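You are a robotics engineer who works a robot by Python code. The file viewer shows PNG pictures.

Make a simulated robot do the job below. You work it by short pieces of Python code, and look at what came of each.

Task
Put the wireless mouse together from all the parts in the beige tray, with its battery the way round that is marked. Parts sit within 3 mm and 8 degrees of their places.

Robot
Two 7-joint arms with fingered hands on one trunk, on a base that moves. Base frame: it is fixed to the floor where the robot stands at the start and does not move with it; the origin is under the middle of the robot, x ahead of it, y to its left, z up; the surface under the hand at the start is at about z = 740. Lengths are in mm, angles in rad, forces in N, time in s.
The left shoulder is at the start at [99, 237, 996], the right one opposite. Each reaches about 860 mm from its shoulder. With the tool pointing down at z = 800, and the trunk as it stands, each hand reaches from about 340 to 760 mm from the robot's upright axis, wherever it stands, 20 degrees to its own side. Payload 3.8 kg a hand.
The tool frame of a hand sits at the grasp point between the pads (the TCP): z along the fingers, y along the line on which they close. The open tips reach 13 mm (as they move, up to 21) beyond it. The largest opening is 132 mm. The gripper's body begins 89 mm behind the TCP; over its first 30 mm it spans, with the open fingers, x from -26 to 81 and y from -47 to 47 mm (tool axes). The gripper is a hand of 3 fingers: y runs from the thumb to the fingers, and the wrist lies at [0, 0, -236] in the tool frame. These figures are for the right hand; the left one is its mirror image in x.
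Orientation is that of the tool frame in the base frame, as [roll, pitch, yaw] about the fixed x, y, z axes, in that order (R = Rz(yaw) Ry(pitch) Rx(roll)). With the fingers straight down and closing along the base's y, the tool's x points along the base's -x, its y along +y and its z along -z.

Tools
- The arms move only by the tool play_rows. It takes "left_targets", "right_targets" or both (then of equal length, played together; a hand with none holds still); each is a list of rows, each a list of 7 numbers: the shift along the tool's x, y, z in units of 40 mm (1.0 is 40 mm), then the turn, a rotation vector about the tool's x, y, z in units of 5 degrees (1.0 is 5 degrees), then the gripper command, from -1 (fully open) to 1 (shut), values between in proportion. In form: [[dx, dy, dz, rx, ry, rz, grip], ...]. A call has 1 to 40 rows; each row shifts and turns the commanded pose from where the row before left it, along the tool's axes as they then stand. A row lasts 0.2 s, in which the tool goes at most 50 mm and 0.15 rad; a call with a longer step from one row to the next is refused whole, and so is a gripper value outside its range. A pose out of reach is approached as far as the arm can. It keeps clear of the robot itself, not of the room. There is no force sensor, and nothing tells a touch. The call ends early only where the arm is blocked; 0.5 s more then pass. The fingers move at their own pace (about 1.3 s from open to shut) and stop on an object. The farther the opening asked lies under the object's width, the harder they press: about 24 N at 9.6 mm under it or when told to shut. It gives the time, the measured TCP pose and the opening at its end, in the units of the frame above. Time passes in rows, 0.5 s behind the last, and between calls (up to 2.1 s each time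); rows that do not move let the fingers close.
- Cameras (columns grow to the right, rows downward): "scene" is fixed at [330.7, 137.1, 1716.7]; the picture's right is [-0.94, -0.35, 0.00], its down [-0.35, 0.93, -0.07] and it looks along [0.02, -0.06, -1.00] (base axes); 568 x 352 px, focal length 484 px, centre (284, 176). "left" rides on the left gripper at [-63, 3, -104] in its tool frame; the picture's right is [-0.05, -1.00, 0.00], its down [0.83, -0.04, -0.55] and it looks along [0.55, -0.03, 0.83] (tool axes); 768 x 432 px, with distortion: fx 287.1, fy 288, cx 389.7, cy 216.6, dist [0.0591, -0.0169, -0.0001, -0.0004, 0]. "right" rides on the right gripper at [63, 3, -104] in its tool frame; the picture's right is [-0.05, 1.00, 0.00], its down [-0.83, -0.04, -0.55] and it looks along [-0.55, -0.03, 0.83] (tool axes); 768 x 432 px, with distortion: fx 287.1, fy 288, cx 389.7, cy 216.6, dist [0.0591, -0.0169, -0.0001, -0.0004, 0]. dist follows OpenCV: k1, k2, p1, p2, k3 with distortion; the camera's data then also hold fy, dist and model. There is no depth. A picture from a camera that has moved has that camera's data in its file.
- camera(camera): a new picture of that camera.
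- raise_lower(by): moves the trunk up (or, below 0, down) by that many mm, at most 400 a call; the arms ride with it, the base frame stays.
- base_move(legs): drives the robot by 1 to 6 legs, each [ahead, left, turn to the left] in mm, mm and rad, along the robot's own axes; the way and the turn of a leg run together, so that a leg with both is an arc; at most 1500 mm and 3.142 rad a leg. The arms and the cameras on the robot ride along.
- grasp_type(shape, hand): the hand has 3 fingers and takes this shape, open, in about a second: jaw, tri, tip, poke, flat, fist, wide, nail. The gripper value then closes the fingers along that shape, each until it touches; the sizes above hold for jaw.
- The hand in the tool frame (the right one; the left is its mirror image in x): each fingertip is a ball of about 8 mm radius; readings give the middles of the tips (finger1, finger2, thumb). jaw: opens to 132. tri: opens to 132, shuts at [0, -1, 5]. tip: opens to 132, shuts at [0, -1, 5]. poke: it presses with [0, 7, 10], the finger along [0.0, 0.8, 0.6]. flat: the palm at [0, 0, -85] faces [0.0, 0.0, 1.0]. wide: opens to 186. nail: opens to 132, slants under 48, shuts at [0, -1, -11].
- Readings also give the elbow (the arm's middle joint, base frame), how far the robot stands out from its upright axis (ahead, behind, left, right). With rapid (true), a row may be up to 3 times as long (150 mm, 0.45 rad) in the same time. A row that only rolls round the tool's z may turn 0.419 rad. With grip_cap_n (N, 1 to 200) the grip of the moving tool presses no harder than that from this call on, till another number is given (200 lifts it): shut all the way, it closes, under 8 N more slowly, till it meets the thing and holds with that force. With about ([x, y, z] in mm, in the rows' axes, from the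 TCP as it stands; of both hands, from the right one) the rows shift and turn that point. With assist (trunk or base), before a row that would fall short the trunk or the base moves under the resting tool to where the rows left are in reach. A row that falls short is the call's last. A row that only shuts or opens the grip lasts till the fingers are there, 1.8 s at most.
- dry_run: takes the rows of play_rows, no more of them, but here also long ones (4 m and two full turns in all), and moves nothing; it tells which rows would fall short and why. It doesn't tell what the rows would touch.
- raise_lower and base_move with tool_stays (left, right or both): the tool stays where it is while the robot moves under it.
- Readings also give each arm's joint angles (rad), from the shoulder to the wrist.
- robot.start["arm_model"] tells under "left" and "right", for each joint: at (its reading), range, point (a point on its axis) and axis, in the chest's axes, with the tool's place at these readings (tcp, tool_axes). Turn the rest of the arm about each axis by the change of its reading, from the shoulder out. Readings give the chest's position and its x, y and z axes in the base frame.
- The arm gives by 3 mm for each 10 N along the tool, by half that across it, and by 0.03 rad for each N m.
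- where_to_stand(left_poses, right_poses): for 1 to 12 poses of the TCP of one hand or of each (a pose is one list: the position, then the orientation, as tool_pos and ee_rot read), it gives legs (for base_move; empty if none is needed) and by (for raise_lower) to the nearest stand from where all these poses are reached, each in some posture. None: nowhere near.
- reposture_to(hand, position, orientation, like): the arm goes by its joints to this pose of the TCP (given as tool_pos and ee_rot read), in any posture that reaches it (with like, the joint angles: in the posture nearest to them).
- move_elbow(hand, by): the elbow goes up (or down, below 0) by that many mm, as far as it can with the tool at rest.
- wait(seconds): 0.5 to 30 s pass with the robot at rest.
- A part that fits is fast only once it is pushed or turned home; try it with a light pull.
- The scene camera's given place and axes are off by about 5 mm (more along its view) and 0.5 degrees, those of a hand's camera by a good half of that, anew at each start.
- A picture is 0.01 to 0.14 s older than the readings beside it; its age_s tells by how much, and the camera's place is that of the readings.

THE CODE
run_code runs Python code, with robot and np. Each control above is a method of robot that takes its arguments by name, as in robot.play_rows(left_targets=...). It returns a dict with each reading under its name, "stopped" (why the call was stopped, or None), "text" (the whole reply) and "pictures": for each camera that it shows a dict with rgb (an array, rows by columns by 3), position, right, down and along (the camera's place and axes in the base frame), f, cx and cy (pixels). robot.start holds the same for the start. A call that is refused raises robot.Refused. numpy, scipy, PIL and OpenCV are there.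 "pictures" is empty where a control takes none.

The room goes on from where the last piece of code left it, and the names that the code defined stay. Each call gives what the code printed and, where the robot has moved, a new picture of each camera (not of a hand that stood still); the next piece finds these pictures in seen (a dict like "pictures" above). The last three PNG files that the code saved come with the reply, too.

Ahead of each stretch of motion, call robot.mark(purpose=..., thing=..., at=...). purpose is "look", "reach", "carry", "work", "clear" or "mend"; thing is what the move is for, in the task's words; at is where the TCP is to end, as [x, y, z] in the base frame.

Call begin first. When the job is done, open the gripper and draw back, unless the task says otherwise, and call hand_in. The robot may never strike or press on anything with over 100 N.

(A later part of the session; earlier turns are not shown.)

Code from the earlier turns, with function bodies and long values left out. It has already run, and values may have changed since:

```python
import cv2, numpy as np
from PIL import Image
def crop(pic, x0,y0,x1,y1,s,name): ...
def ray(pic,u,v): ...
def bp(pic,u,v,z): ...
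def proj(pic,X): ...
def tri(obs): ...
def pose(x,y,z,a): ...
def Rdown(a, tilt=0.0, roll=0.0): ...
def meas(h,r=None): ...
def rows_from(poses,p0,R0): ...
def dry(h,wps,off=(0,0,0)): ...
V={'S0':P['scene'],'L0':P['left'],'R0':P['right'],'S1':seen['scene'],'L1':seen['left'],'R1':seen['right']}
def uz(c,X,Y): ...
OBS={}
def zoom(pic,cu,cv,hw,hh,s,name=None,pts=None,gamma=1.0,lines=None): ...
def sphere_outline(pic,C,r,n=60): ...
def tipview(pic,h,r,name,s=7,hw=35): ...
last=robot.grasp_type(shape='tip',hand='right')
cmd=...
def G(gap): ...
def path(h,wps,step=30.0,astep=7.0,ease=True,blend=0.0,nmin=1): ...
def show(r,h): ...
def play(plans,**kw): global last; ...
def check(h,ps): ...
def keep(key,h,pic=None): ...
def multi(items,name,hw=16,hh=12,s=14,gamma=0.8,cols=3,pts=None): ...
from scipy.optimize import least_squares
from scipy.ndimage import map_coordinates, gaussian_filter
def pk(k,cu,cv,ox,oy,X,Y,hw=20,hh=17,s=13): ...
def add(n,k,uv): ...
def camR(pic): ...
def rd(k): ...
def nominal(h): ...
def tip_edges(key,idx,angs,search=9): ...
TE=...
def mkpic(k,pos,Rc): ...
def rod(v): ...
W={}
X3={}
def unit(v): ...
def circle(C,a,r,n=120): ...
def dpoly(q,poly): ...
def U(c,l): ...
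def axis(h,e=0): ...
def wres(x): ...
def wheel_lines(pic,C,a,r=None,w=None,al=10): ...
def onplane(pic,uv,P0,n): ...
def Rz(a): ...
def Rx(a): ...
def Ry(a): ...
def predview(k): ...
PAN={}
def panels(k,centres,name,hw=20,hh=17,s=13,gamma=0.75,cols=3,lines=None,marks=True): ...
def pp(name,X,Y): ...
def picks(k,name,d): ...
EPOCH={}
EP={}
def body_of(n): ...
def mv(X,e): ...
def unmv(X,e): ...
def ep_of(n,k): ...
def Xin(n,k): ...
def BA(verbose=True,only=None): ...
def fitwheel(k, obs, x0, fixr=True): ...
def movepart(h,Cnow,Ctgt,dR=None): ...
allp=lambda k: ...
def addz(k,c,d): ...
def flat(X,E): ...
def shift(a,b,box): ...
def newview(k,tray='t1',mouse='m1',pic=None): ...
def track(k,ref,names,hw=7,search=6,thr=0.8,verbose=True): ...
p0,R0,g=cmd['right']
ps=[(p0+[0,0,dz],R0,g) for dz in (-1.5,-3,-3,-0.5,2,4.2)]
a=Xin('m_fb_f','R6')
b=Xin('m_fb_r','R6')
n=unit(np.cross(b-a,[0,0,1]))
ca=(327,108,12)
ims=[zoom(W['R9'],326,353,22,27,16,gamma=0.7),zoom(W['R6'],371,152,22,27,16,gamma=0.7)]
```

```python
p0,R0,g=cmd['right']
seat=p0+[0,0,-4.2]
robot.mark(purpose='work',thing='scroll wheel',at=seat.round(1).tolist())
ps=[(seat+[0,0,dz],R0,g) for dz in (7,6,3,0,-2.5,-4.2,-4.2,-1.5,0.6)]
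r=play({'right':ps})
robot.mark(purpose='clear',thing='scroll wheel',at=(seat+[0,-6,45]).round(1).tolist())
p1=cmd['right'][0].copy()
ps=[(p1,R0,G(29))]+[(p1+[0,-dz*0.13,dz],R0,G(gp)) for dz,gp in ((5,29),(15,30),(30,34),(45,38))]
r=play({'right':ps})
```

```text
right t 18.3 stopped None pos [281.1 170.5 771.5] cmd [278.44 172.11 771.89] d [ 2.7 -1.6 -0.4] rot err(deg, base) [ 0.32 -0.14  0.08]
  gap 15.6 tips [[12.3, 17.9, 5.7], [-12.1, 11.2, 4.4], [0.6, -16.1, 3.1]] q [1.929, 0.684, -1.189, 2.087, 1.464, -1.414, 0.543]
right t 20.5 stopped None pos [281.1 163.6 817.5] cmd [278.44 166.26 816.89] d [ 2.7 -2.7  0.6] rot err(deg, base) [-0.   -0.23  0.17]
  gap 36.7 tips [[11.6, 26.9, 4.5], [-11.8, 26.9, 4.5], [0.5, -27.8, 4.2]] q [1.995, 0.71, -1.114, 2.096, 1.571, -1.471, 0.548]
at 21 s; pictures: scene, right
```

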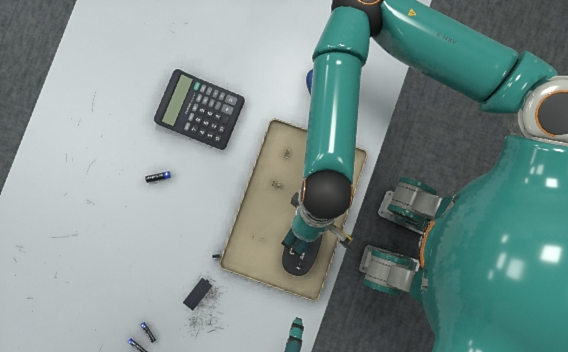

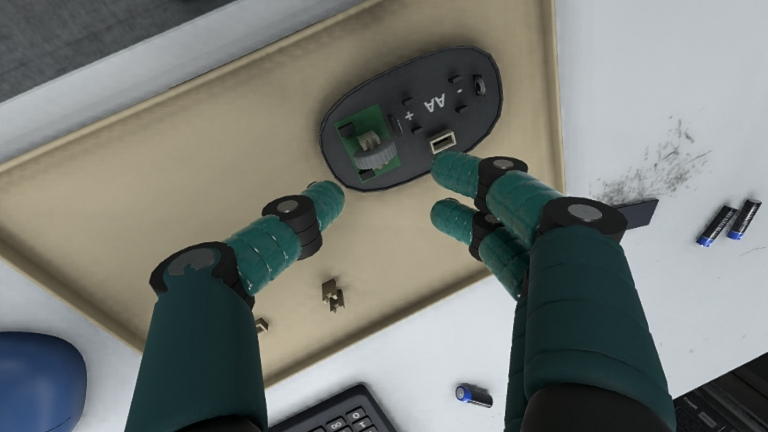

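```python
newview('R11','t2','m2');EP['t2']=EP['t1'].copy();EP['m2']=EP['m1'].copy()
track('R11','R6',['plus','minus','pcb_rm','m_pcb_fm','so_rm','so_rp','so_fm','t_fb_m','t_fb_p'],hw=6)
# posts and end walls
cb6=(380,50,10);cb7=(385,55,10)
addz('R6',cb6,dict(m_p1=(332,568),m_p2=(432,868),m_p3=(855,325),m_p4=(918,643)))
addz('R7',cb7,dict(m_p1=(358,550),m_p2=(462,875),m_p3=(920,277),m_p4=(987,622)))
addz('L7',(525,20,9),dict(m_p1=(492,707),m_p2=(566,523),m_p3=(205,703),m_p4=(266,520)))
for n,X in dict(m_p1=(258,205,757),m_p2=(274,205,757),m_p3=(258,233,757),m_p4=(274,233,757)).items(): X3[n]=np.array(X,float)
BA(only=['mouse'])
Cw=mv(unmv(np.array([273.85,174.4,768.2]),EP['m1']),EP['m2'])
zoom(W['R11'],410,122,100,75,7,'a.png',gamma=0.55,lines=wheel_lines(W['R11'],Cw,axis(1.6),al=9),pts=allp('R11'))
zoom(W['R9'],485,110,68,60,10,'b.png',gamma=0.5)
```

```text
R11 {'minus': ([-5.7, 4.5], 1.0), 'pcb_rm': ([-5.8, 3.4], 0.91), 't_fb_m': ([0.0, 1.7], 1.0), 't_fb_p': ([0.2, 1.5], 0.99)}
cost 179.4 n 435 it 6
right [-0.4  0.9 -1.8  1.2  1.6  0.3] [0.5 0.4 0.7 2.5 2.6 1.8]
left [ 2.1  1.1 -0.4 -1.5 -1.6 -3.3] [1.2 1.2 1.2 3.6 2.9 2.7]
scene [ 0.5  0.7  6.9 -3.6 -3.1 -1.9] rtip 7.77
R7[-0.2  0.6 -0.5 -0.3  0.6  1.3]; L7[ 0.2  0.3  0.3  0.  -0.2  0.2]; R8[-0.1  0.5 -0.1 -0.6 -1.   1.2]; R9[-0.2 -0.3 -0.3 -1.   0.4 -0.4]; R11[-0.2  0.1  0.   1.1 -0.5 -0.1]
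{'m1': array([0.4, 0.9, 5.2]), 'm2': array([ 0.9, -3. , -7. ]), 't1': array([-0.1,  1.2,  3.9]), 't2': array([0.9, 0.5, 6.6])}
pcb_rp [292.9 188.  752.9] [0.7 0.6 1.1]
pcb_fp [293.6 160.3 752.9] [0.7 0.7 1.1]
pcb_rm [253.1 187.  752.9] [0.7 0.7 1.1]
plus [266.7 202.5 752.6] [0.7 0.7 1. ]
minus [265.5 236.  752.6] [0.7 0.7 1. ]
so_rp [292.  224.  760.3] [0.7 0.7 1. ]
so_fp [292.5 208.  760.3] [0.7 0.7 1. ]
so_fm [284.2 207.8 760.4] [0.7 0.7 1. ]
so_rm [283.8 223.6 760.3] [0.7 0.7 1. ]
fk_rp [279.3 177.8 771.5] [0.7 0.7 1.1]
fk_fp [279.6 169.6 771.6] [0.7 0.7 1.1]
fk_rm [267.4 177.3 771.5] [0.7 0.7 1.1]
fk_fm [267.5 169.4 771.5] [0.7 0.7 1.1]
m_pcb_fm [253.9 159.2 752.9] [0.7 0.7 1.1]
m_fb_f [265.5 168.8 752.9] [0.7 0.7 1.1]
m_fb_r [265.4 178.2 752.9] [0.7 0.7 1.1]
m_p1 [258.2 203.3 757.6] [0.7 0.7 1.1]
m_p2 [275.4 203.7 758. ] [0.7 0.7 1.1]
m_p3 [257.7 233.4 758.5] [0.7 0.7 1.1]
m_p4 [274.9 233.7 758.4] [0.7 0.7 1.1]
a.png crop (310, 47, 7)
b.png crop (417, 50, 10)
at 21 s; pictures: a.png, b.png
```

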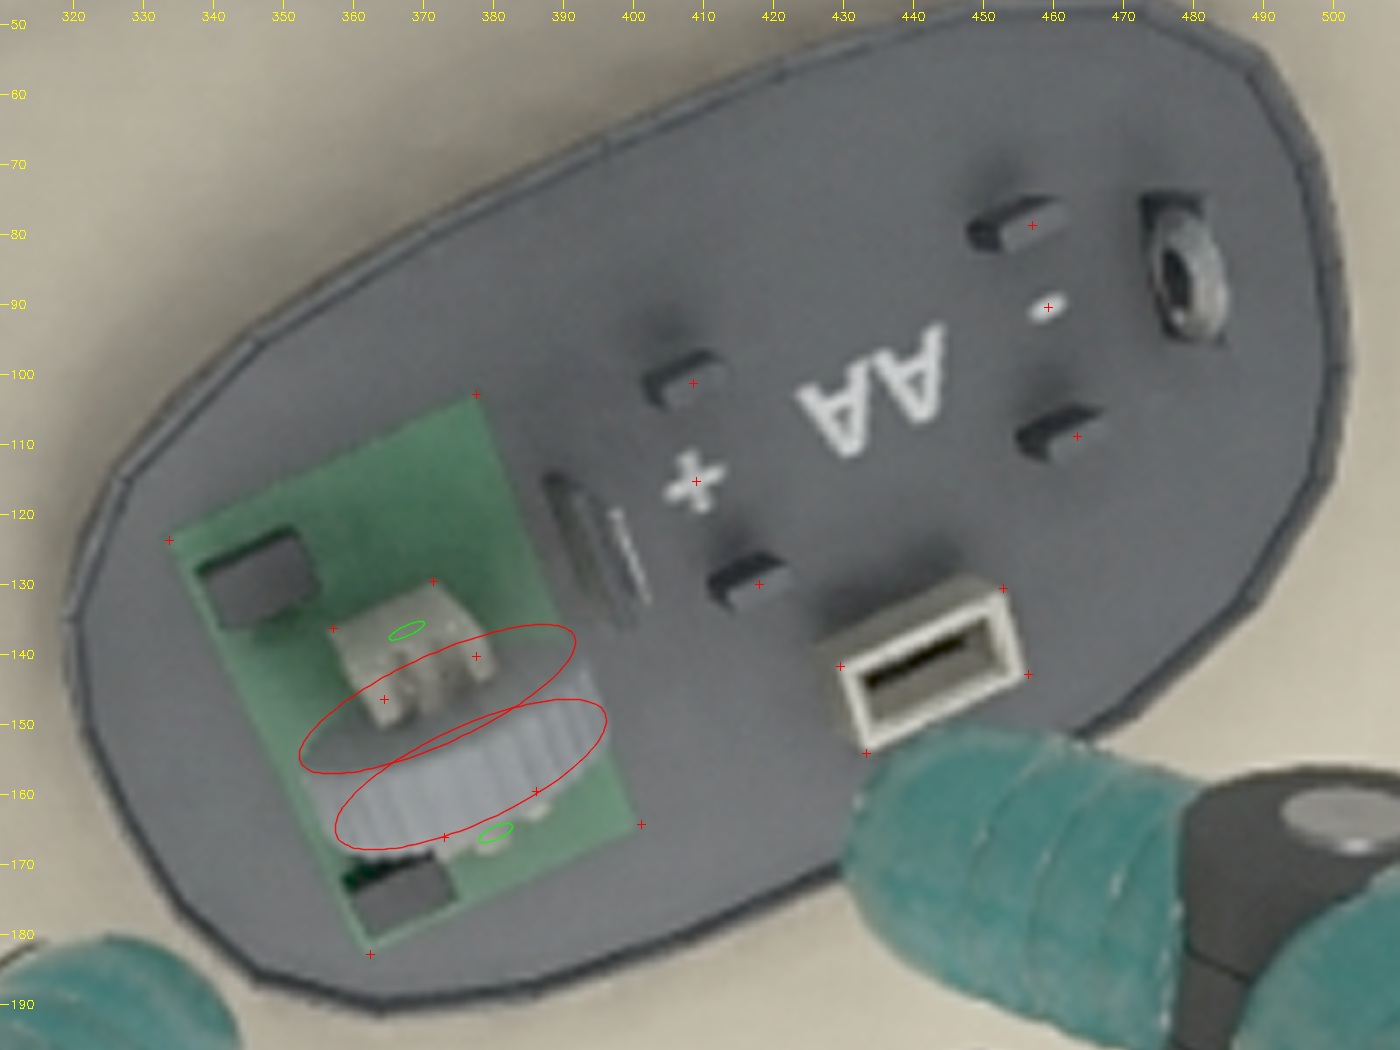

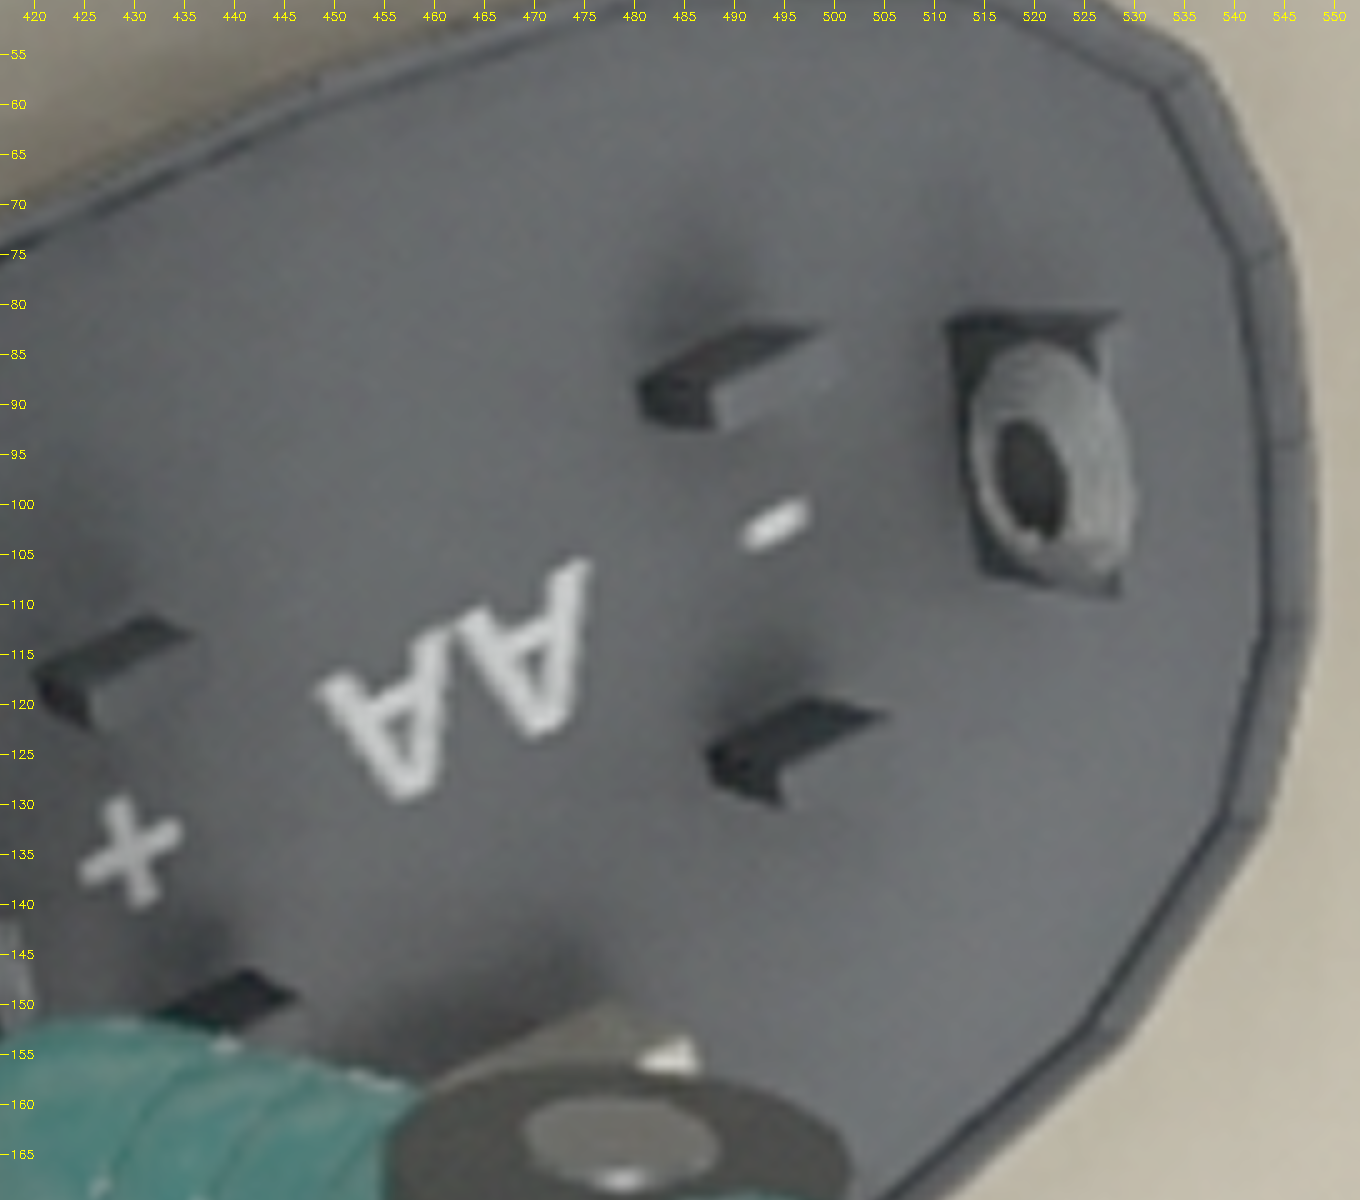

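```python
c11=(310,47,7)
addz('R11',c11,dict(plus=(695,482),m_pcb_fm=(166,538),so_fm=(838,665),so_rm=(1003,587),so_rp=(1028,674),so_fp=(865,755),pcb_rp=(640,824),pcb_fp=(368,951)))
BA(verbose=False);print(EP)
c9=(417,50,10);c7L=(525,20,9)
print('plate -x',tri([(W['R6'],*uz(cb6,217,770)),(W['R7'],*uz(cb7,232,762)),(W['L7'],*uz(c7L,657,680))]))
print('plate +x',tri([(W['R6'],*uz(cb6,267,912)),(W['R7'],*uz(cb7,287,918)),(W['L7'],*uz(c7L,700,578))]))
z0=X3['plus'][2]
for nm,q in dict(mb_m=(945,320),mb_p=(980,565)).items(): print(nm,bp(W['R9'],*uz(c9,*q),z0-0.2))
for nm,q in dict(pb_m=(592,668),pb_p=(632,567),mbo_m=(60,665),mbo_p=(97,543)).items(): print(nm,bp(W['L7'],*uz(c7L,*q),z0-0.2))
print('spring',[onplane(W[k],uz(c,*q),[266.5,0,0],[1,0,0]).round(1) for k,c,q in [('R9',c9,(1032,480))]],[bp(W[k],*uz(c,*q),z0+7.25).round(1) for k,c,q in [('R9',c9,(1032,480)),('R6',cb6,(1073,408)),('R7',cb7,(1158,362))]])
print('minus wall top',onplane(W['R9'],uz(c9,1118,598),[0,246.5,0],[0,1,0]),onplane(W['R9'],uz(c9,1122,313),[0,248.5,0],[0,1,0]))
print('posts centre',np.mean([Xin(n,'R6') for n in ['m_p1','m_p2','m_p3','m_p4']],0))
W['S0']=W['S1']|{'rgb':V['S0']['rgb']}
ims=[zoom(W[k],*proj(W[k],[590,168,747])[0],27,24,9,gamma=0.7) for k in ['R1','R2','R6','R11','S1','R0']]
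Image.fromarray(np.vstack([np.hstack(ims[:3]),np.hstack(ims[3:])])).save('a.png')
BC={k:(int(round(proj(W[k],[590,168,747])[0][0]-27)),int(round(proj(W[k],[590,168,747])[0][1]-24)),9) for k in ['R1','R2','R6','R11','S1','R0']}
ims=[zoom(W[k],*proj(W[k],[415,275,750])[0],50,40,7,gamma=0.7) for k in ['R0','R2','R4','R1']]
Image.fromarray(np.vstack([np.hstack(ims[:2]),np.hstack(ims[2:])])).save('b.png')
```

```text
{'m1': array([0.438, 0.911, 4.734]), 't1': array([-0.075,  1.208,  3.918]), 't2': array([0.821, 0.538, 6.573]), 'm2': array([ 0.876, -3.053, -9.229])}
plate -x (array([263.431, 193.411, 765.11 ]), [0.14875440392177822, 0.06058233919828623, 0.20843670999580494])
plate +x (array([272.06 , 193.616, 764.388]), [0.29721672206590294, 0.24617686235948305, 0.5433482815361497])
mb_m [260.609 246.297 752.315]
mb_p [271.946 246.611 752.315]
pb_m [262.027 192.218 752.315]
pb_p [271.657 192.581 752.315]
mbo_m [260.17  247.573 752.315]
mbo_p [271.806 247.797 752.315]
spring [array([266.5, 244.6, 760. ])] [array([266.6, 244.8, 759.8]), array([266.2, 244.7, 759.8]), array([266.2, 244.8, 759.8])]
minus wall top [272.307 246.5   762.385] [260.927 248.5   761.461]
posts centre [266.913 219.388 758.072]
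at 21 s; pictures: a.png, b.png
```

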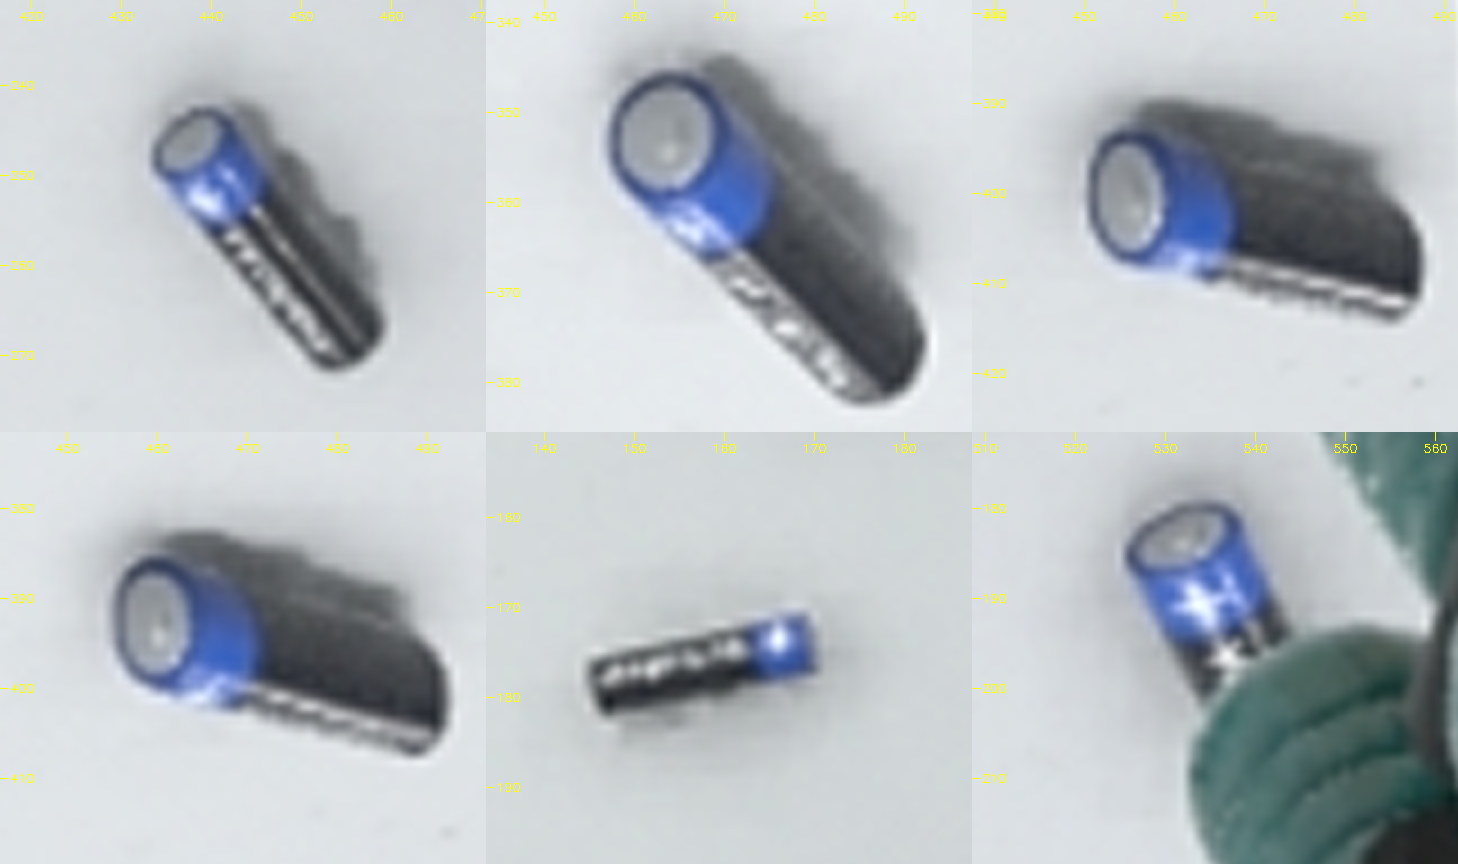

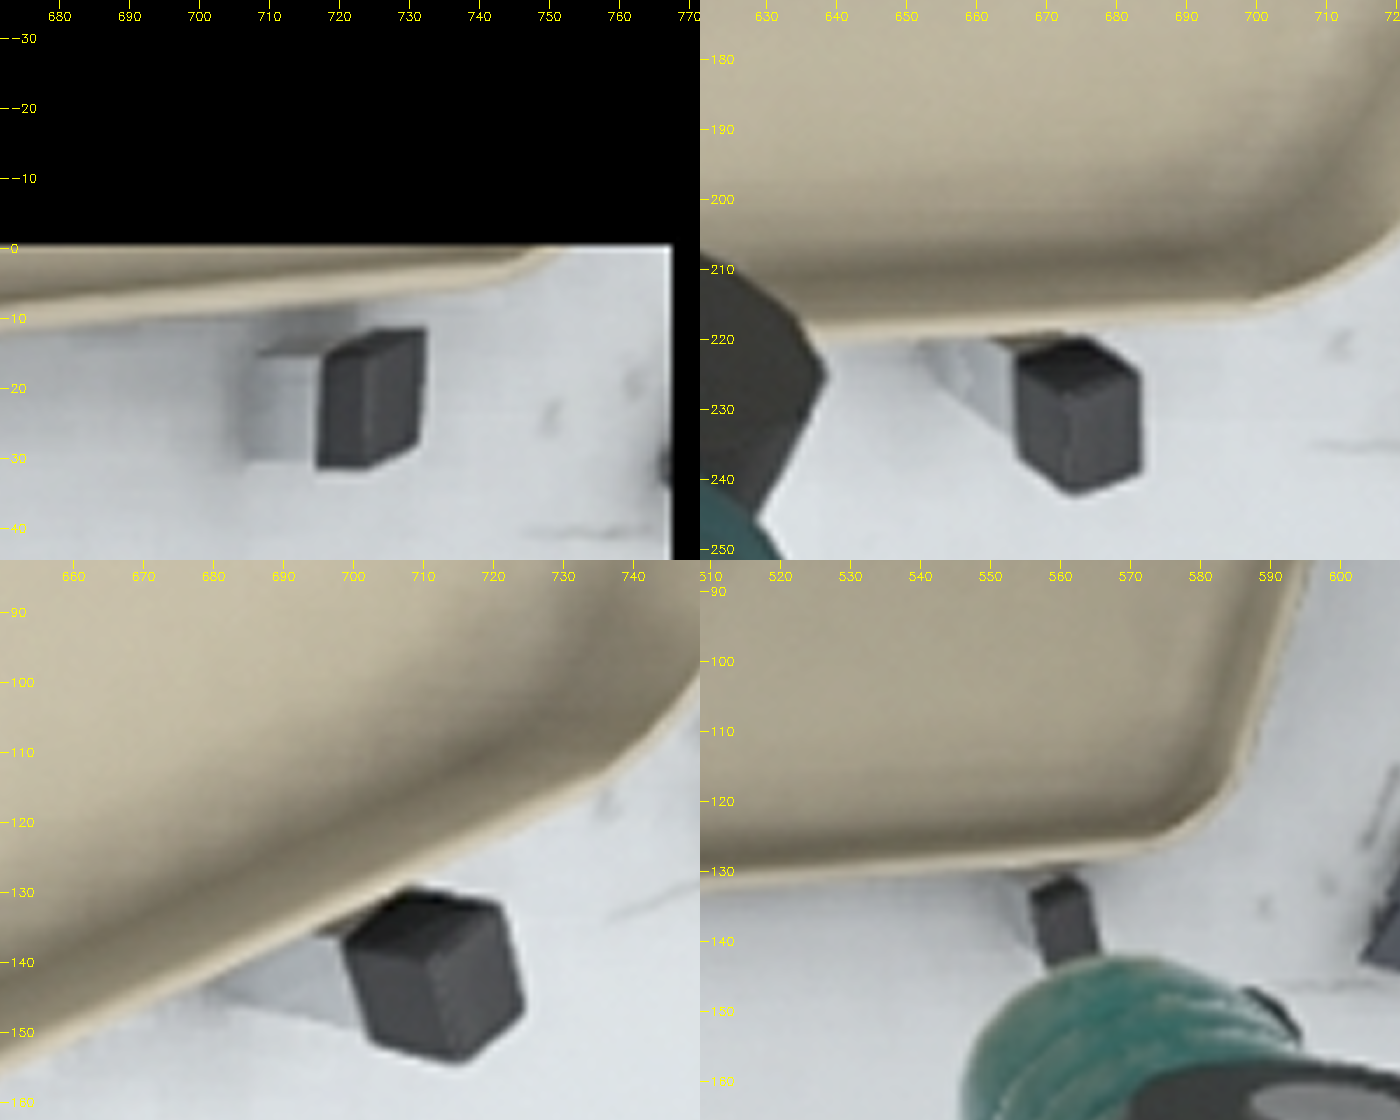

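```python
from scipy.spatial import ConvexHull
def hull(P2):
    h=ConvexHull(P2);q=P2[h.vertices];return np.vstack([q,q[:1]])
def cyl_outline(pic,C,a,r,Lg):
    a=unit(a);return hull(np.vstack([proj(pic,circle(np.array(C)+s*Lg/2*a,a,r,90)) for s in (-1,1)]))
raw=dict(R1=((0,0),[(152,158),(170,122),(205,106),(232,116),(210,228),(260,295),(310,360),(335,372),(365,361),(385,325),(262,170)]),
R2=((486,0),[(608,140),(625,92),(672,70),(712,88),(660,222),(740,302),(825,388),(870,406),(908,388),(926,340),(760,140)]),
R6=((972,0),[(1088,200),(1100,148),(1132,127),(1140,268),(1215,283),(1390,322),(1415,305),(1423,260),(1410,215),(1190,140)]),
R11=((0,432),[(113,625),(125,578),(160,555),(165,697),(240,712),(420,756),(440,738),(448,695),(432,645)]),
S1=((486,432),[(593,690),(620,654),(780,616),(811,640),(790,676),(630,711)]),
R0=((972,432),[(1125,553),(1150,518),(1205,501),(1238,512),(1170,640),(1203,700),(1265,580),(1290,630)]))
bobs={k:U(BC[k],np.array(q)-o) for k,(o,q) in raw.items()}
def bres(x): return np.concatenate([dpoly(q,cyl_outline(W[k],x[:3],axis(x[3]),x[4],x[5])) for k,q in bobs.items()])
s=least_squares(bres,[590,168,747,212,7.2,49.5],loss='soft_l1',f_scale=0.4);BT=s.x;print(BT,np.std(s.fun),s.fun.round(1))
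# tray rim outer edge
def cr(k): u=proj(W[k],[415,275,750])[0];return (int(round(u[0]-50)),int(round(u[1]-40)),7)
rim={'R0':U(cr('R0'),[(20,327),(250,310),(460,292)]),'R2':U(cr('R2'),[(150,340),(330,331),(520,305)]),'R4':U(cr('R4'),[(30,495),(250,397),(550,240)]),'R1':U(cr('R1'),[(20,326),(250,313),(420,298)])}
def rres(x):
    ln=np.array([[x[0]+x[2]*(y-270),y,x[1]] for y in np.linspace(150,330,40)])
    return np.r_[np.concatenate([dpoly(q,proj(W[k],mv(ln,EP['t1']) if k=='R4' else ln)) for k,q in rim.items()]),(x[2]+0.025)/0.01]
s=least_squares(rres,[414,752,-0.025],loss='soft_l1',f_scale=0.4);print('rim',s.x,s.fun.round(1))
print({n:X3[n].round(1) for n in X3 if n.startswith('rc')})
print('head bottom',tri([(W['R0'],*pk(0,720,22,1040,442,1263,795)),(W['R2'],*uz((647,206,20),385,628)),(W['R4'],*uz(cr('R4'),370,1043-560))]))
print('plug foot',tri([(W['R0'],*uz(cr('R0'),243,459)),(W['R4'],*uz(cr('R4'),215,997-560))]))
print(last['text'])
```

```text
[593.28  172.235 747.761 212.437   6.879  48.996] 0.38670455895908074 [-0.  -0.2 -0.2 -0.3  0.6  0.2  0.  -0.1 -0.1 -0.   0.8  0.1 -0.2 -0.2
 -0.2  0.  -0.  -0.1  0.1 -0.  -0.2 -0.2  0.2  0.3 -0.2 -0.1  0.2  0.2
  0.1  0.1 -0.2 -0.5 -0.2  0.5  0.5 -1.4 -0.8 -0.6 -0.1  0.4  0.3 -0.1
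  0.3 -0.2  1.2  0.3  0.1 -0.1 -0.2  0.  -0.1  0.2  0.4  0.5  0.4]
rim [416.39  754.848  -0.023] [-0.8  0.   0.1  0.5  0.7 -1.5 -0.2  0.6 -1.3 -0.4  0.5  0.4  0.2]
{'rc_mm': array([421.5, 272.9, 758. ]), 'rc_mp': array([419.4, 278.2, 758. ]), 'rc_pp': array([431.1, 283.9, 758. ]), 'rc_pm': array([433.3, 278.7, 758.2])}
head bottom (array([433.626, 278.956, 751.822]), [0.054551889626105236, 0.2796508258390526, 0.26500467853944415])
plug foot (array([433.082, 280.388, 739.324]), [0.24139351455996058, 0.2413935145600993])
t: 20.5
left_tool_pos: [249.6, 380.8, 947.5]
left_ee_rot: [3.141, -0.001, -3.14]
left_finger_gap: 131.9
left_shape: jaw
left_fingertips: [[-11.9, 74.4, 5.2], [11.9, 73.6, 6.0], [-0.4, -75.0, 4.6]]
left_joint angles: [1.545, 1.588, -0.218, 2.302, -1.0, 2.005, -0.283]
left_elbow: [153.2, 626.5, 1040.9]
right_tool_pos: [281.1, 163.6, 817.5]
right_ee_rot: [2.897, -0.098, 2.857]
right_finger_gap: 36.7
right_shape: tip
right_fingertips: [[11.6, 26.9, 4.5], [-11.8, 26.9, 4.5], [0.5, -27.8, 4.2]]
right_joint angles: [1.995, 0.71, -1.114, 2.096, 1.571, -1.471, 0.548]
right_elbow: [328.1, -188.8, 996.7]
right joints allow a turn about the tool's z of: [2.443, -3.491]
trunk travel left (down, up): [-300.0, 182.0]
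robot x, y, heading: [-91.1, 101.6, -0.001]
stands out: [478.0, 289.0, 594.0, 357.0]
chest position: [-35.6, 103.8, 1002.6]
chest axes: [[0.8441, 0.0015, -0.5362], [-0.0017, 1.0, 0.0], [0.5362, 0.0009, 0.8441]]
at 21 s; pictures: none, as the robot has not moved
```

```python
ims=[zoom(W['S0'],325,92,40,40,6,gamma=0.8),zoom(W['R1'],155,55,60,60,4,gamma=0.7),zoom(W['R2'],60,105,60,120,2,gamma=0.7),zoom(W['L0'],728,130,40,40,6,gamma=0.7)]
Image.fromarray(np.hstack(ims)).save('a.png')
zoom(W['R11'],60,372,60,60,8,'b.png',gamma=0.7)
def bluemask(k):
    im=V[k]['rgb'].astype(float);return (im[...,2]-im[...,0])/(im.sum(2)+30)
for k in ['S0','R1','R2','R6','R11','L0','R7','R3']:
    m=(bluemask(k)>0.12)&(V[k]['rgb'][...,2].astype(int)>V[k]['rgb'][...,1].astype(int)+12)
    n,lab,st,ce=cv2.connectedComponentsWithStats(m.astype(np.uint8));i=1+np.argmax(st[1:,4]);print(k,st[i],ce[i])
```

```text
b.png crop (0, 312, 8)
S0 [ 307   66   38   52 1318] [325.285  91.857]
R1 [ 106    0   98  115 8837] [154.115  54.154]
R2 [    0    10    80   190 11377] [ 33.025 111.13 ]
R6 [   0  350   63   82 4476] [ 28.346 393.938]
R11 [   0  332   86  100 7705] [ 38.949 382.995]
L0 [ 709   94   59   69 2756] [742.896 134.561]
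R7 [   0  378   50   54 2218] [ 21.675 408.286]
R3 [  0 241  10 102 799] [  3.86  294.482]
at 21 s; pictures: a.png, b.png
```

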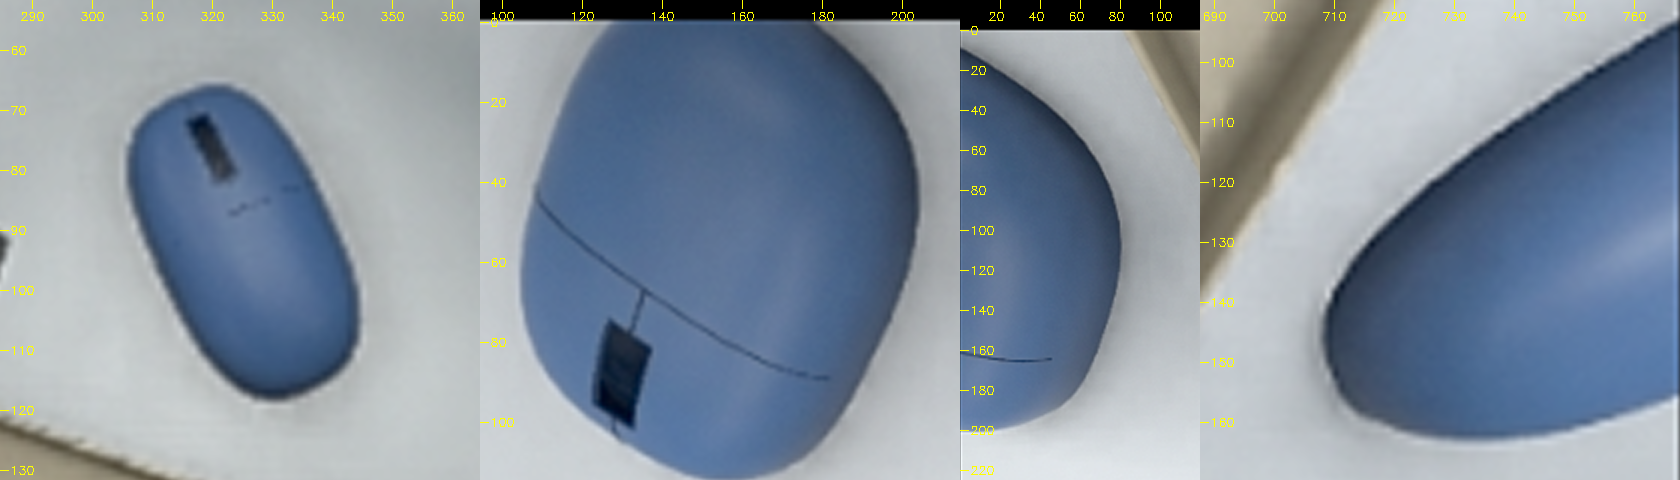

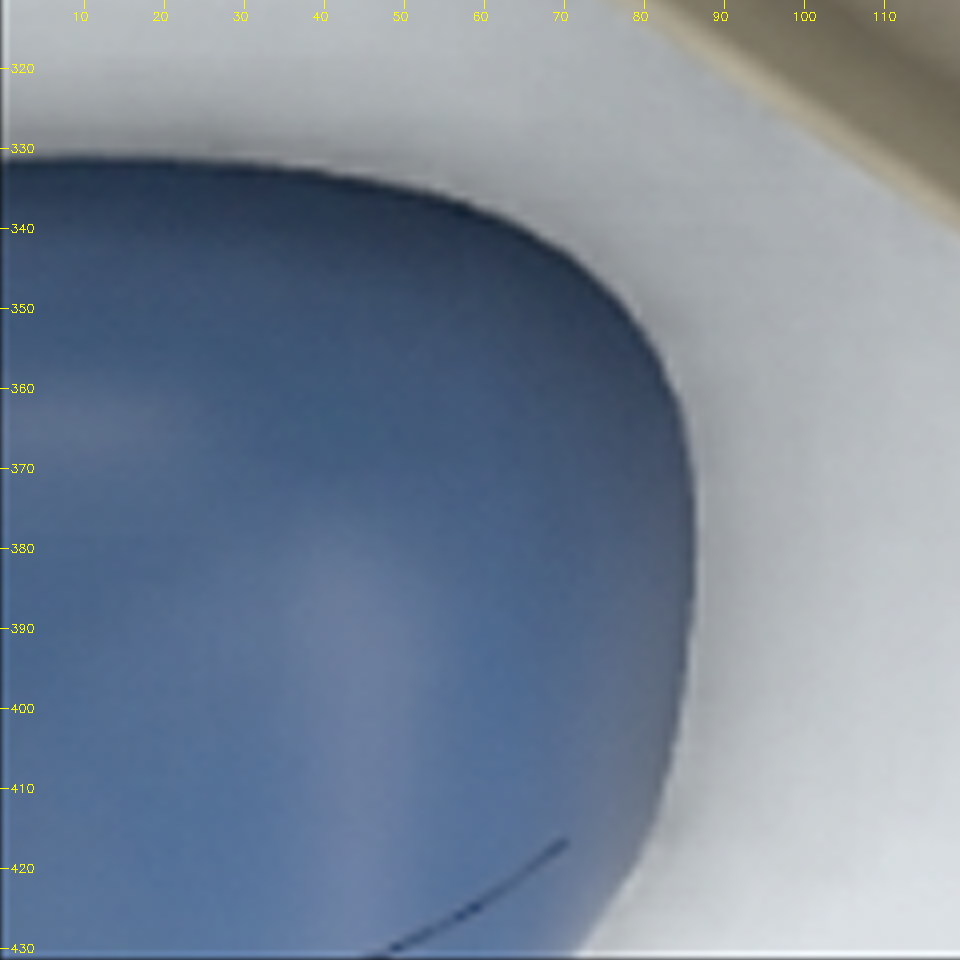

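```python
def shell_edge(k,every=3,excl=None,seed=None):
    im=V[k]['rgb'].astype(float)
    m=((bluemask(k)>0.07)&(im[...,2]>im[...,1]+7)).astype(np.uint8)
    m=cv2.morphologyEx(m,cv2.MORPH_CLOSE,np.ones((3,3),np.uint8))
    n,lab,st,ce=cv2.connectedComponentsWithStats(m);i=1+np.argmax(st[1:,4])
    c=max(cv2.findContours((lab==i).astype(np.uint8),cv2.RETR_EXTERNAL,cv2.CHAIN_APPROX_NONE)[0],key=len)[:,0].astype(float)
    from scipy.ndimage import gaussian_filter1d
    cs=gaussian_filter1d(c,3,axis=0,mode='wrap');t=np.roll(cs,-1,0)-np.roll(cs,1,0);t/=np.linalg.norm(t,axis=1)[:,None]+1e-9
    nr=np.stack([t[:,1],-t[:,0]],1)
    if ((cs-cs.mean(0))*nr).sum()<0: nr=-nr
    H,Wd=m.shape;out=[];ch=im[...,0]
    for q,nn in list(zip(cs,nr))[::every]:
        if q[0]<4 or q[1]<4 or q[0]>Wd-5 or q[1]>H-5: continue
        tt=np.arange(-2.5,3,0.1);pr=map_coordinates(ch,[q[1]+tt*nn[1],q[0]+tt*nn[0]],order=1);g=gaussian_filter1d(np.gradient(pr),4)
        if g.max()>1.2: out.append(q+tt[np.argmax(g)]*nn)
    return np.array(out)
TH=np.linspace(0,2*np.pi,96,endpoint=False)
def oval(a,b,n,tp=0.0,th=TH):
    c,s=np.cos(th),np.sin(th);u=a*np.sign(c)*abs(c)**(2/n);v=b*np.sign(s)*abs(s)**(2/n)*(1+tp*u/a);return u,v
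def shell_pts(sh):
    a,b,n,tp,h,m,sl=sh;u,v=oval(a,b,n,tp);out=[]
    for ph in np.linspace(0,np.pi/2*0.98,14):
        rr=np.cos(ph)**(2/m);zz=np.sin(ph)**(2/m)
        out.append(np.stack([u*rr,v*rr,h*zz*(1+sl*u*rr/a)],1))
    return np.vstack(out)
SE={k:shell_edge(k,2 if k=='S0' else 5) for k in ['S0','R1','R2','R6','R11','L0','R7']}
def shres(x,det=False):
    Pw=Rz(x[2]).apply(shell_pts(x[3:10]))+[x[0],x[1],740]
    return np.concatenate([dpoly(q,hull(proj(W[k],Pw))) for k,q in SE.items()])
s=least_squares(shres,[335,-113,-51,54,30,2.5,0,30,2.5,0],loss='soft_l1',f_scale=0.5,x_scale=[1,1,1,1,1,.1,.02,1,.1,.05]);SH=s.x;print(SH,np.std(s.fun))
Pw=Rz(SH[2]).apply(shell_pts(SH[3:10]))+[SH[0],SH[1],740]
ims=[zoom(W[k],*c,lines=[hull(proj(W[k],Pw))],pts=SE[k],gamma=0.7) for k,c in [('S0',(325,92,40,40,6)),('R1',(155,55,60,60,4)),('R2',(60,105,60,120,2)),('R11',(60,372,60,60,4))]]
Image.fromarray(np.hstack(ims)).save('a.png')
# base rim (outer top edge), from R11
rimpts=U(c11,[(62,620),(78,725),(120,830),(178,918),(255,985),(380,1015),(535,995),(700,945),(830,885),(1135,728),(1265,608),(1335,485),(1352,350),(1343,260),(1322,160),(1262,48),(780,55),(600,138),(420,228),(248,335),(112,475)])
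for z in (752.5,755): 
    Q=np.array([bp(W['R11'],*q,z) for q in rimpts])
    def f(x):
        u,v=oval(*x[3:7],th=np.linspace(0,2*np.pi,200));return dpoly(Q[:,:2],Rz(x[2]).apply(np.stack([u,v,0*u],1))[:,:2]+x[:2])
    s=least_squares(f,[274,200,-89,55,30,2.5,0]);print(z,s.x,np.std(s.fun))
print(Xin('m_fb_f','R11'),np.mean([Xin(n,'R11') for n in ['fk_fm','fk_rm','fk_fp','fk_rp']],0))
```

```text
[ 337.663 -110.723  -44.467   55.704   30.668    2.736   -0.003   32.588
    2.411    0.005] 0.5731323407428967
752.5 [274.106 200.853 -90.052  58.73   33.539   2.82   -0.019] 0.1204129651724371
755 [273.396 200.227 -90.052  57.887  33.057   2.82   -0.019] 0.118684747233017
[266.068 165.755 752.812] [274.031 170.415 771.441]
at 21 s; pictures: a.png
```

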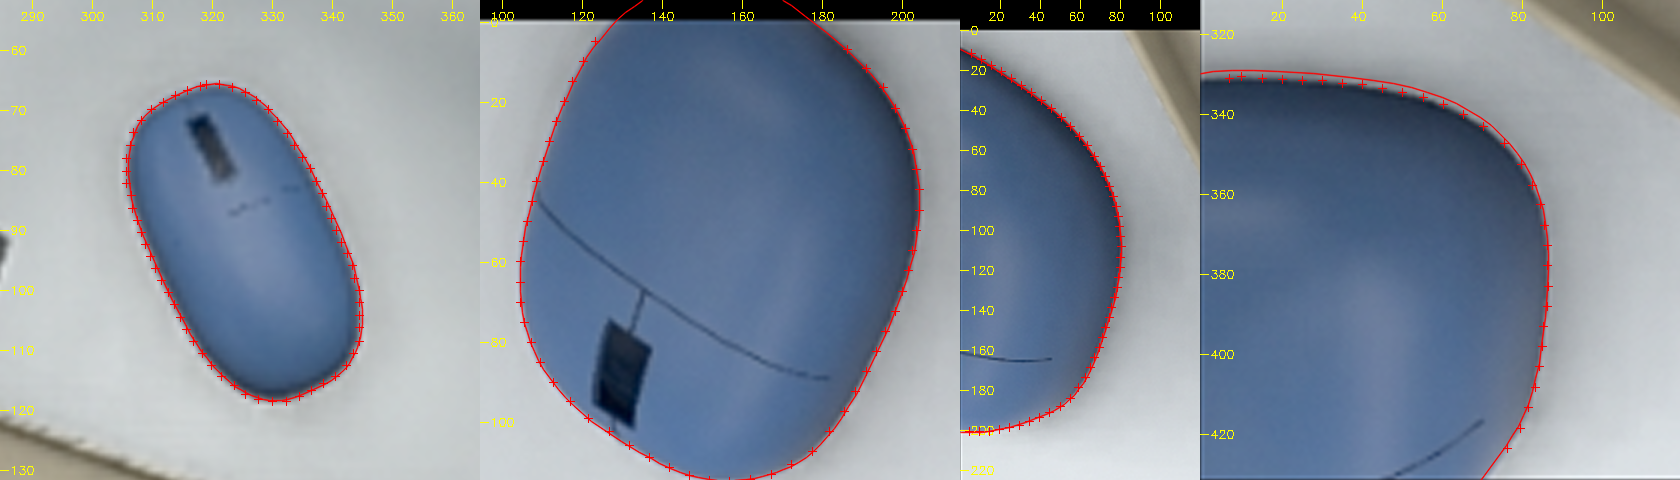

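```python
aB=BT[3];gB=BT[:3]-3*axis(aB)
preL=np.r_[gB[:2],790.]
pl=path('left',[((420,280,880),Rdown(196),G(70)),(preL+[-22,12,22],Rdown(aB-2),G(34)),(preL,Rdown(aB),G(30))],step=36)
pr0=cmd['right'][0]
pr=path('right',[(pr0+[8,-40,22],None,G(45)),((330,-70,838),Rdown(139),G(80)),((337.7,-110.7,815),Rdown(135.5),G(86))],step=27)
print(len(pl),len(pr));print(check('left',pl+[(np.r_[gB[:2],753.],Rdown(aB),G(30))]));print(check('right',pr))
```

```text
14 12
every row is in reach
left fingertips at the last pose, as now bent (base frame): [[568.0, 243.0, 748.0], [547.0, 230.0, 748.0], [637.0, 111.0, 749.0]]
every row is in reach
right fingertips at the last pose, as now bent (base frame): [[350.0, -84.0, 811.0], [367.0, -101.0, 811.0], [320.0, -132.0, 811.0]]
at 21 s; pictures: scene
```

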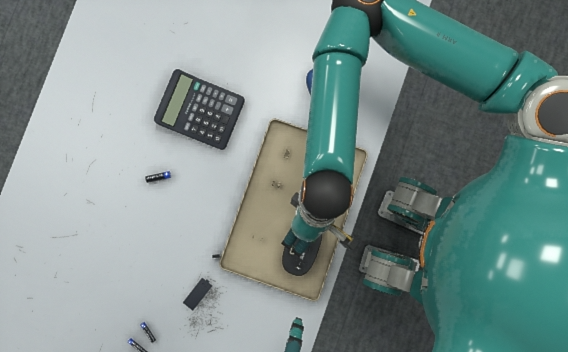

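```python
robot.mark(purpose='reach',thing='battery',at=[round(gB[0],1),round(gB[1],1),755])
r=play({'left':pl,'right':pr})
```

```text
left t 24.0 stopped None pos [596.8 175.5 789.9] cmd [595.81 173.84 790.  ] d [ 1.   1.7 -0.1] rot err(deg, base) [ 0.17 -0.1  -0.09]
  gap 28.9 tips [[-12.1, 22.8, 5.4], [11.3, 22.9, 5.2], [-0.4, -22.9, 3.9]] q [2.098, 0.489, -1.183, 0.639, -1.682, 1.641, -0.408]
right t 24.0 stopped None pos [ 338.9 -110.9  817.2] cmd [ 337.7 -110.7  815. ] d [ 1.2 -0.2  2.2] rot err(deg, base) [-0.27  0.02  0.12]
  gap 84.6 tips [[12.1, 50.5, 4.2], [-11.9, 49.5, 6.3], [0.0, -52.0, 3.8]] q [1.81, 1.415, -1.019, 2.208, 1.712, -1.632, 0.445]
at 24 s; pictures: scene, right, left
```

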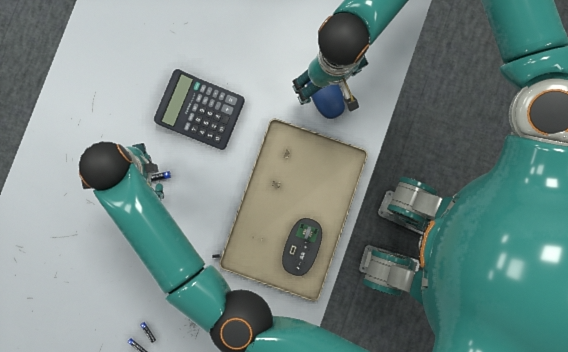

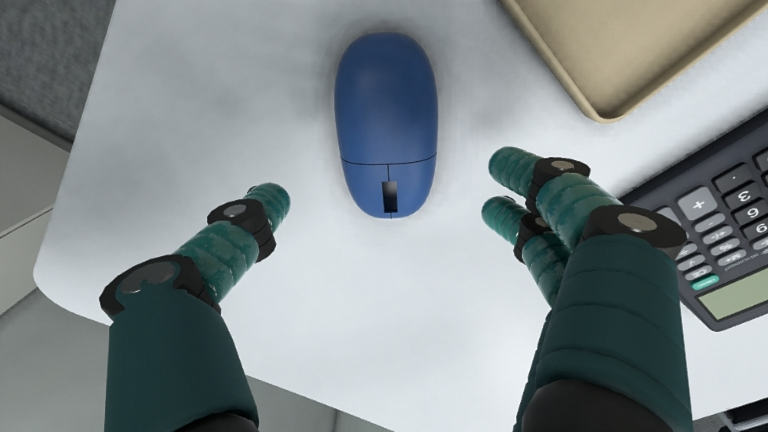

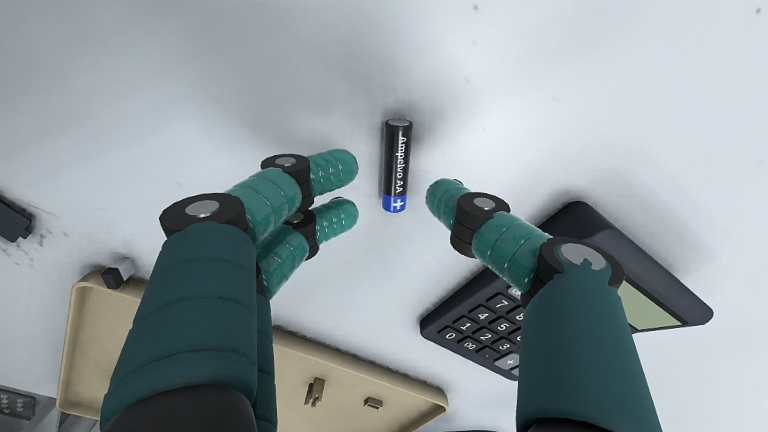

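```python
newview('L12','t2','m2');newview('R12','t2','m2');V['S12']=seen['scene'];W['S12']=W['S1']|{'rgb':V['S12']['rgb']};EPOCH[('tray','S12')]='t2';EPOCH[('mouse','S12')]='m2'
TE[('L12',0)]=tip_edges('L12',0,range(-45,86,10));TE[('L12',1)]=tip_edges('L12',1,range(-45,46,10));TE[('L12',2)]=tip_edges('L12',2,range(90,211,10))
TE[('L0',0)]=tip_edges('L0',0,range(-10,91,10));TE[('L0',2)]=tip_edges('L0',2,range(95,181,10))
TE[('R12',0)]=tip_edges('R12',0,range(95,216,10));TE[('R12',2)]=tip_edges('R12',2,range(-20,101,10))
def panels(k,centres,name,hw=20,hh=17,s=13,gamma=0.75,cols=3,lines=None,marks=True):
    ims=[];PAN[name]=[]
    for i,c in enumerate(centres):
        u,v=np.round(proj(W[k],Xin(c,k) if isinstance(c,str) else c)[0]).astype(int) if (isinstance(c,str) or len(c)==3) else c
        ims.append(zoom(W[k],u,v,hw,hh,s,gamma=gamma,pts=allp(k) if marks else None,lines=lines));PAN[name].append((u-hw,v-hh,s,2*hw*s,2*hh*s,cols))
    while len(ims)%cols: ims.append(np.zeros_like(ims[0]))
    Image.fromarray(np.vstack([np.hstack(ims[i:i+cols]) for i in range(0,len(ims),cols)])).save(name)
panels('L12',[(117,274),(314,393),(373,404)],'a.png',hw=24,hh=24,s=11,gamma=0.6)
zoom(W['L12'],395,175,75,62,9,'b.png',gamma=0.7,pts=np.vstack([TE[('L12',i)] for i in range(3)]),lines=[cyl_outline(W['L12'],BT[:3],axis(BT[3]),7.1,49.5)])
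panels('R12',['gkey'],'c.png',hw=24,hh=24,s=11,gamma=0.6,cols=1)
```

```text
b.png crop (320, 113, 9)
at 24 s; pictures: a.png, b.png, c.png
```

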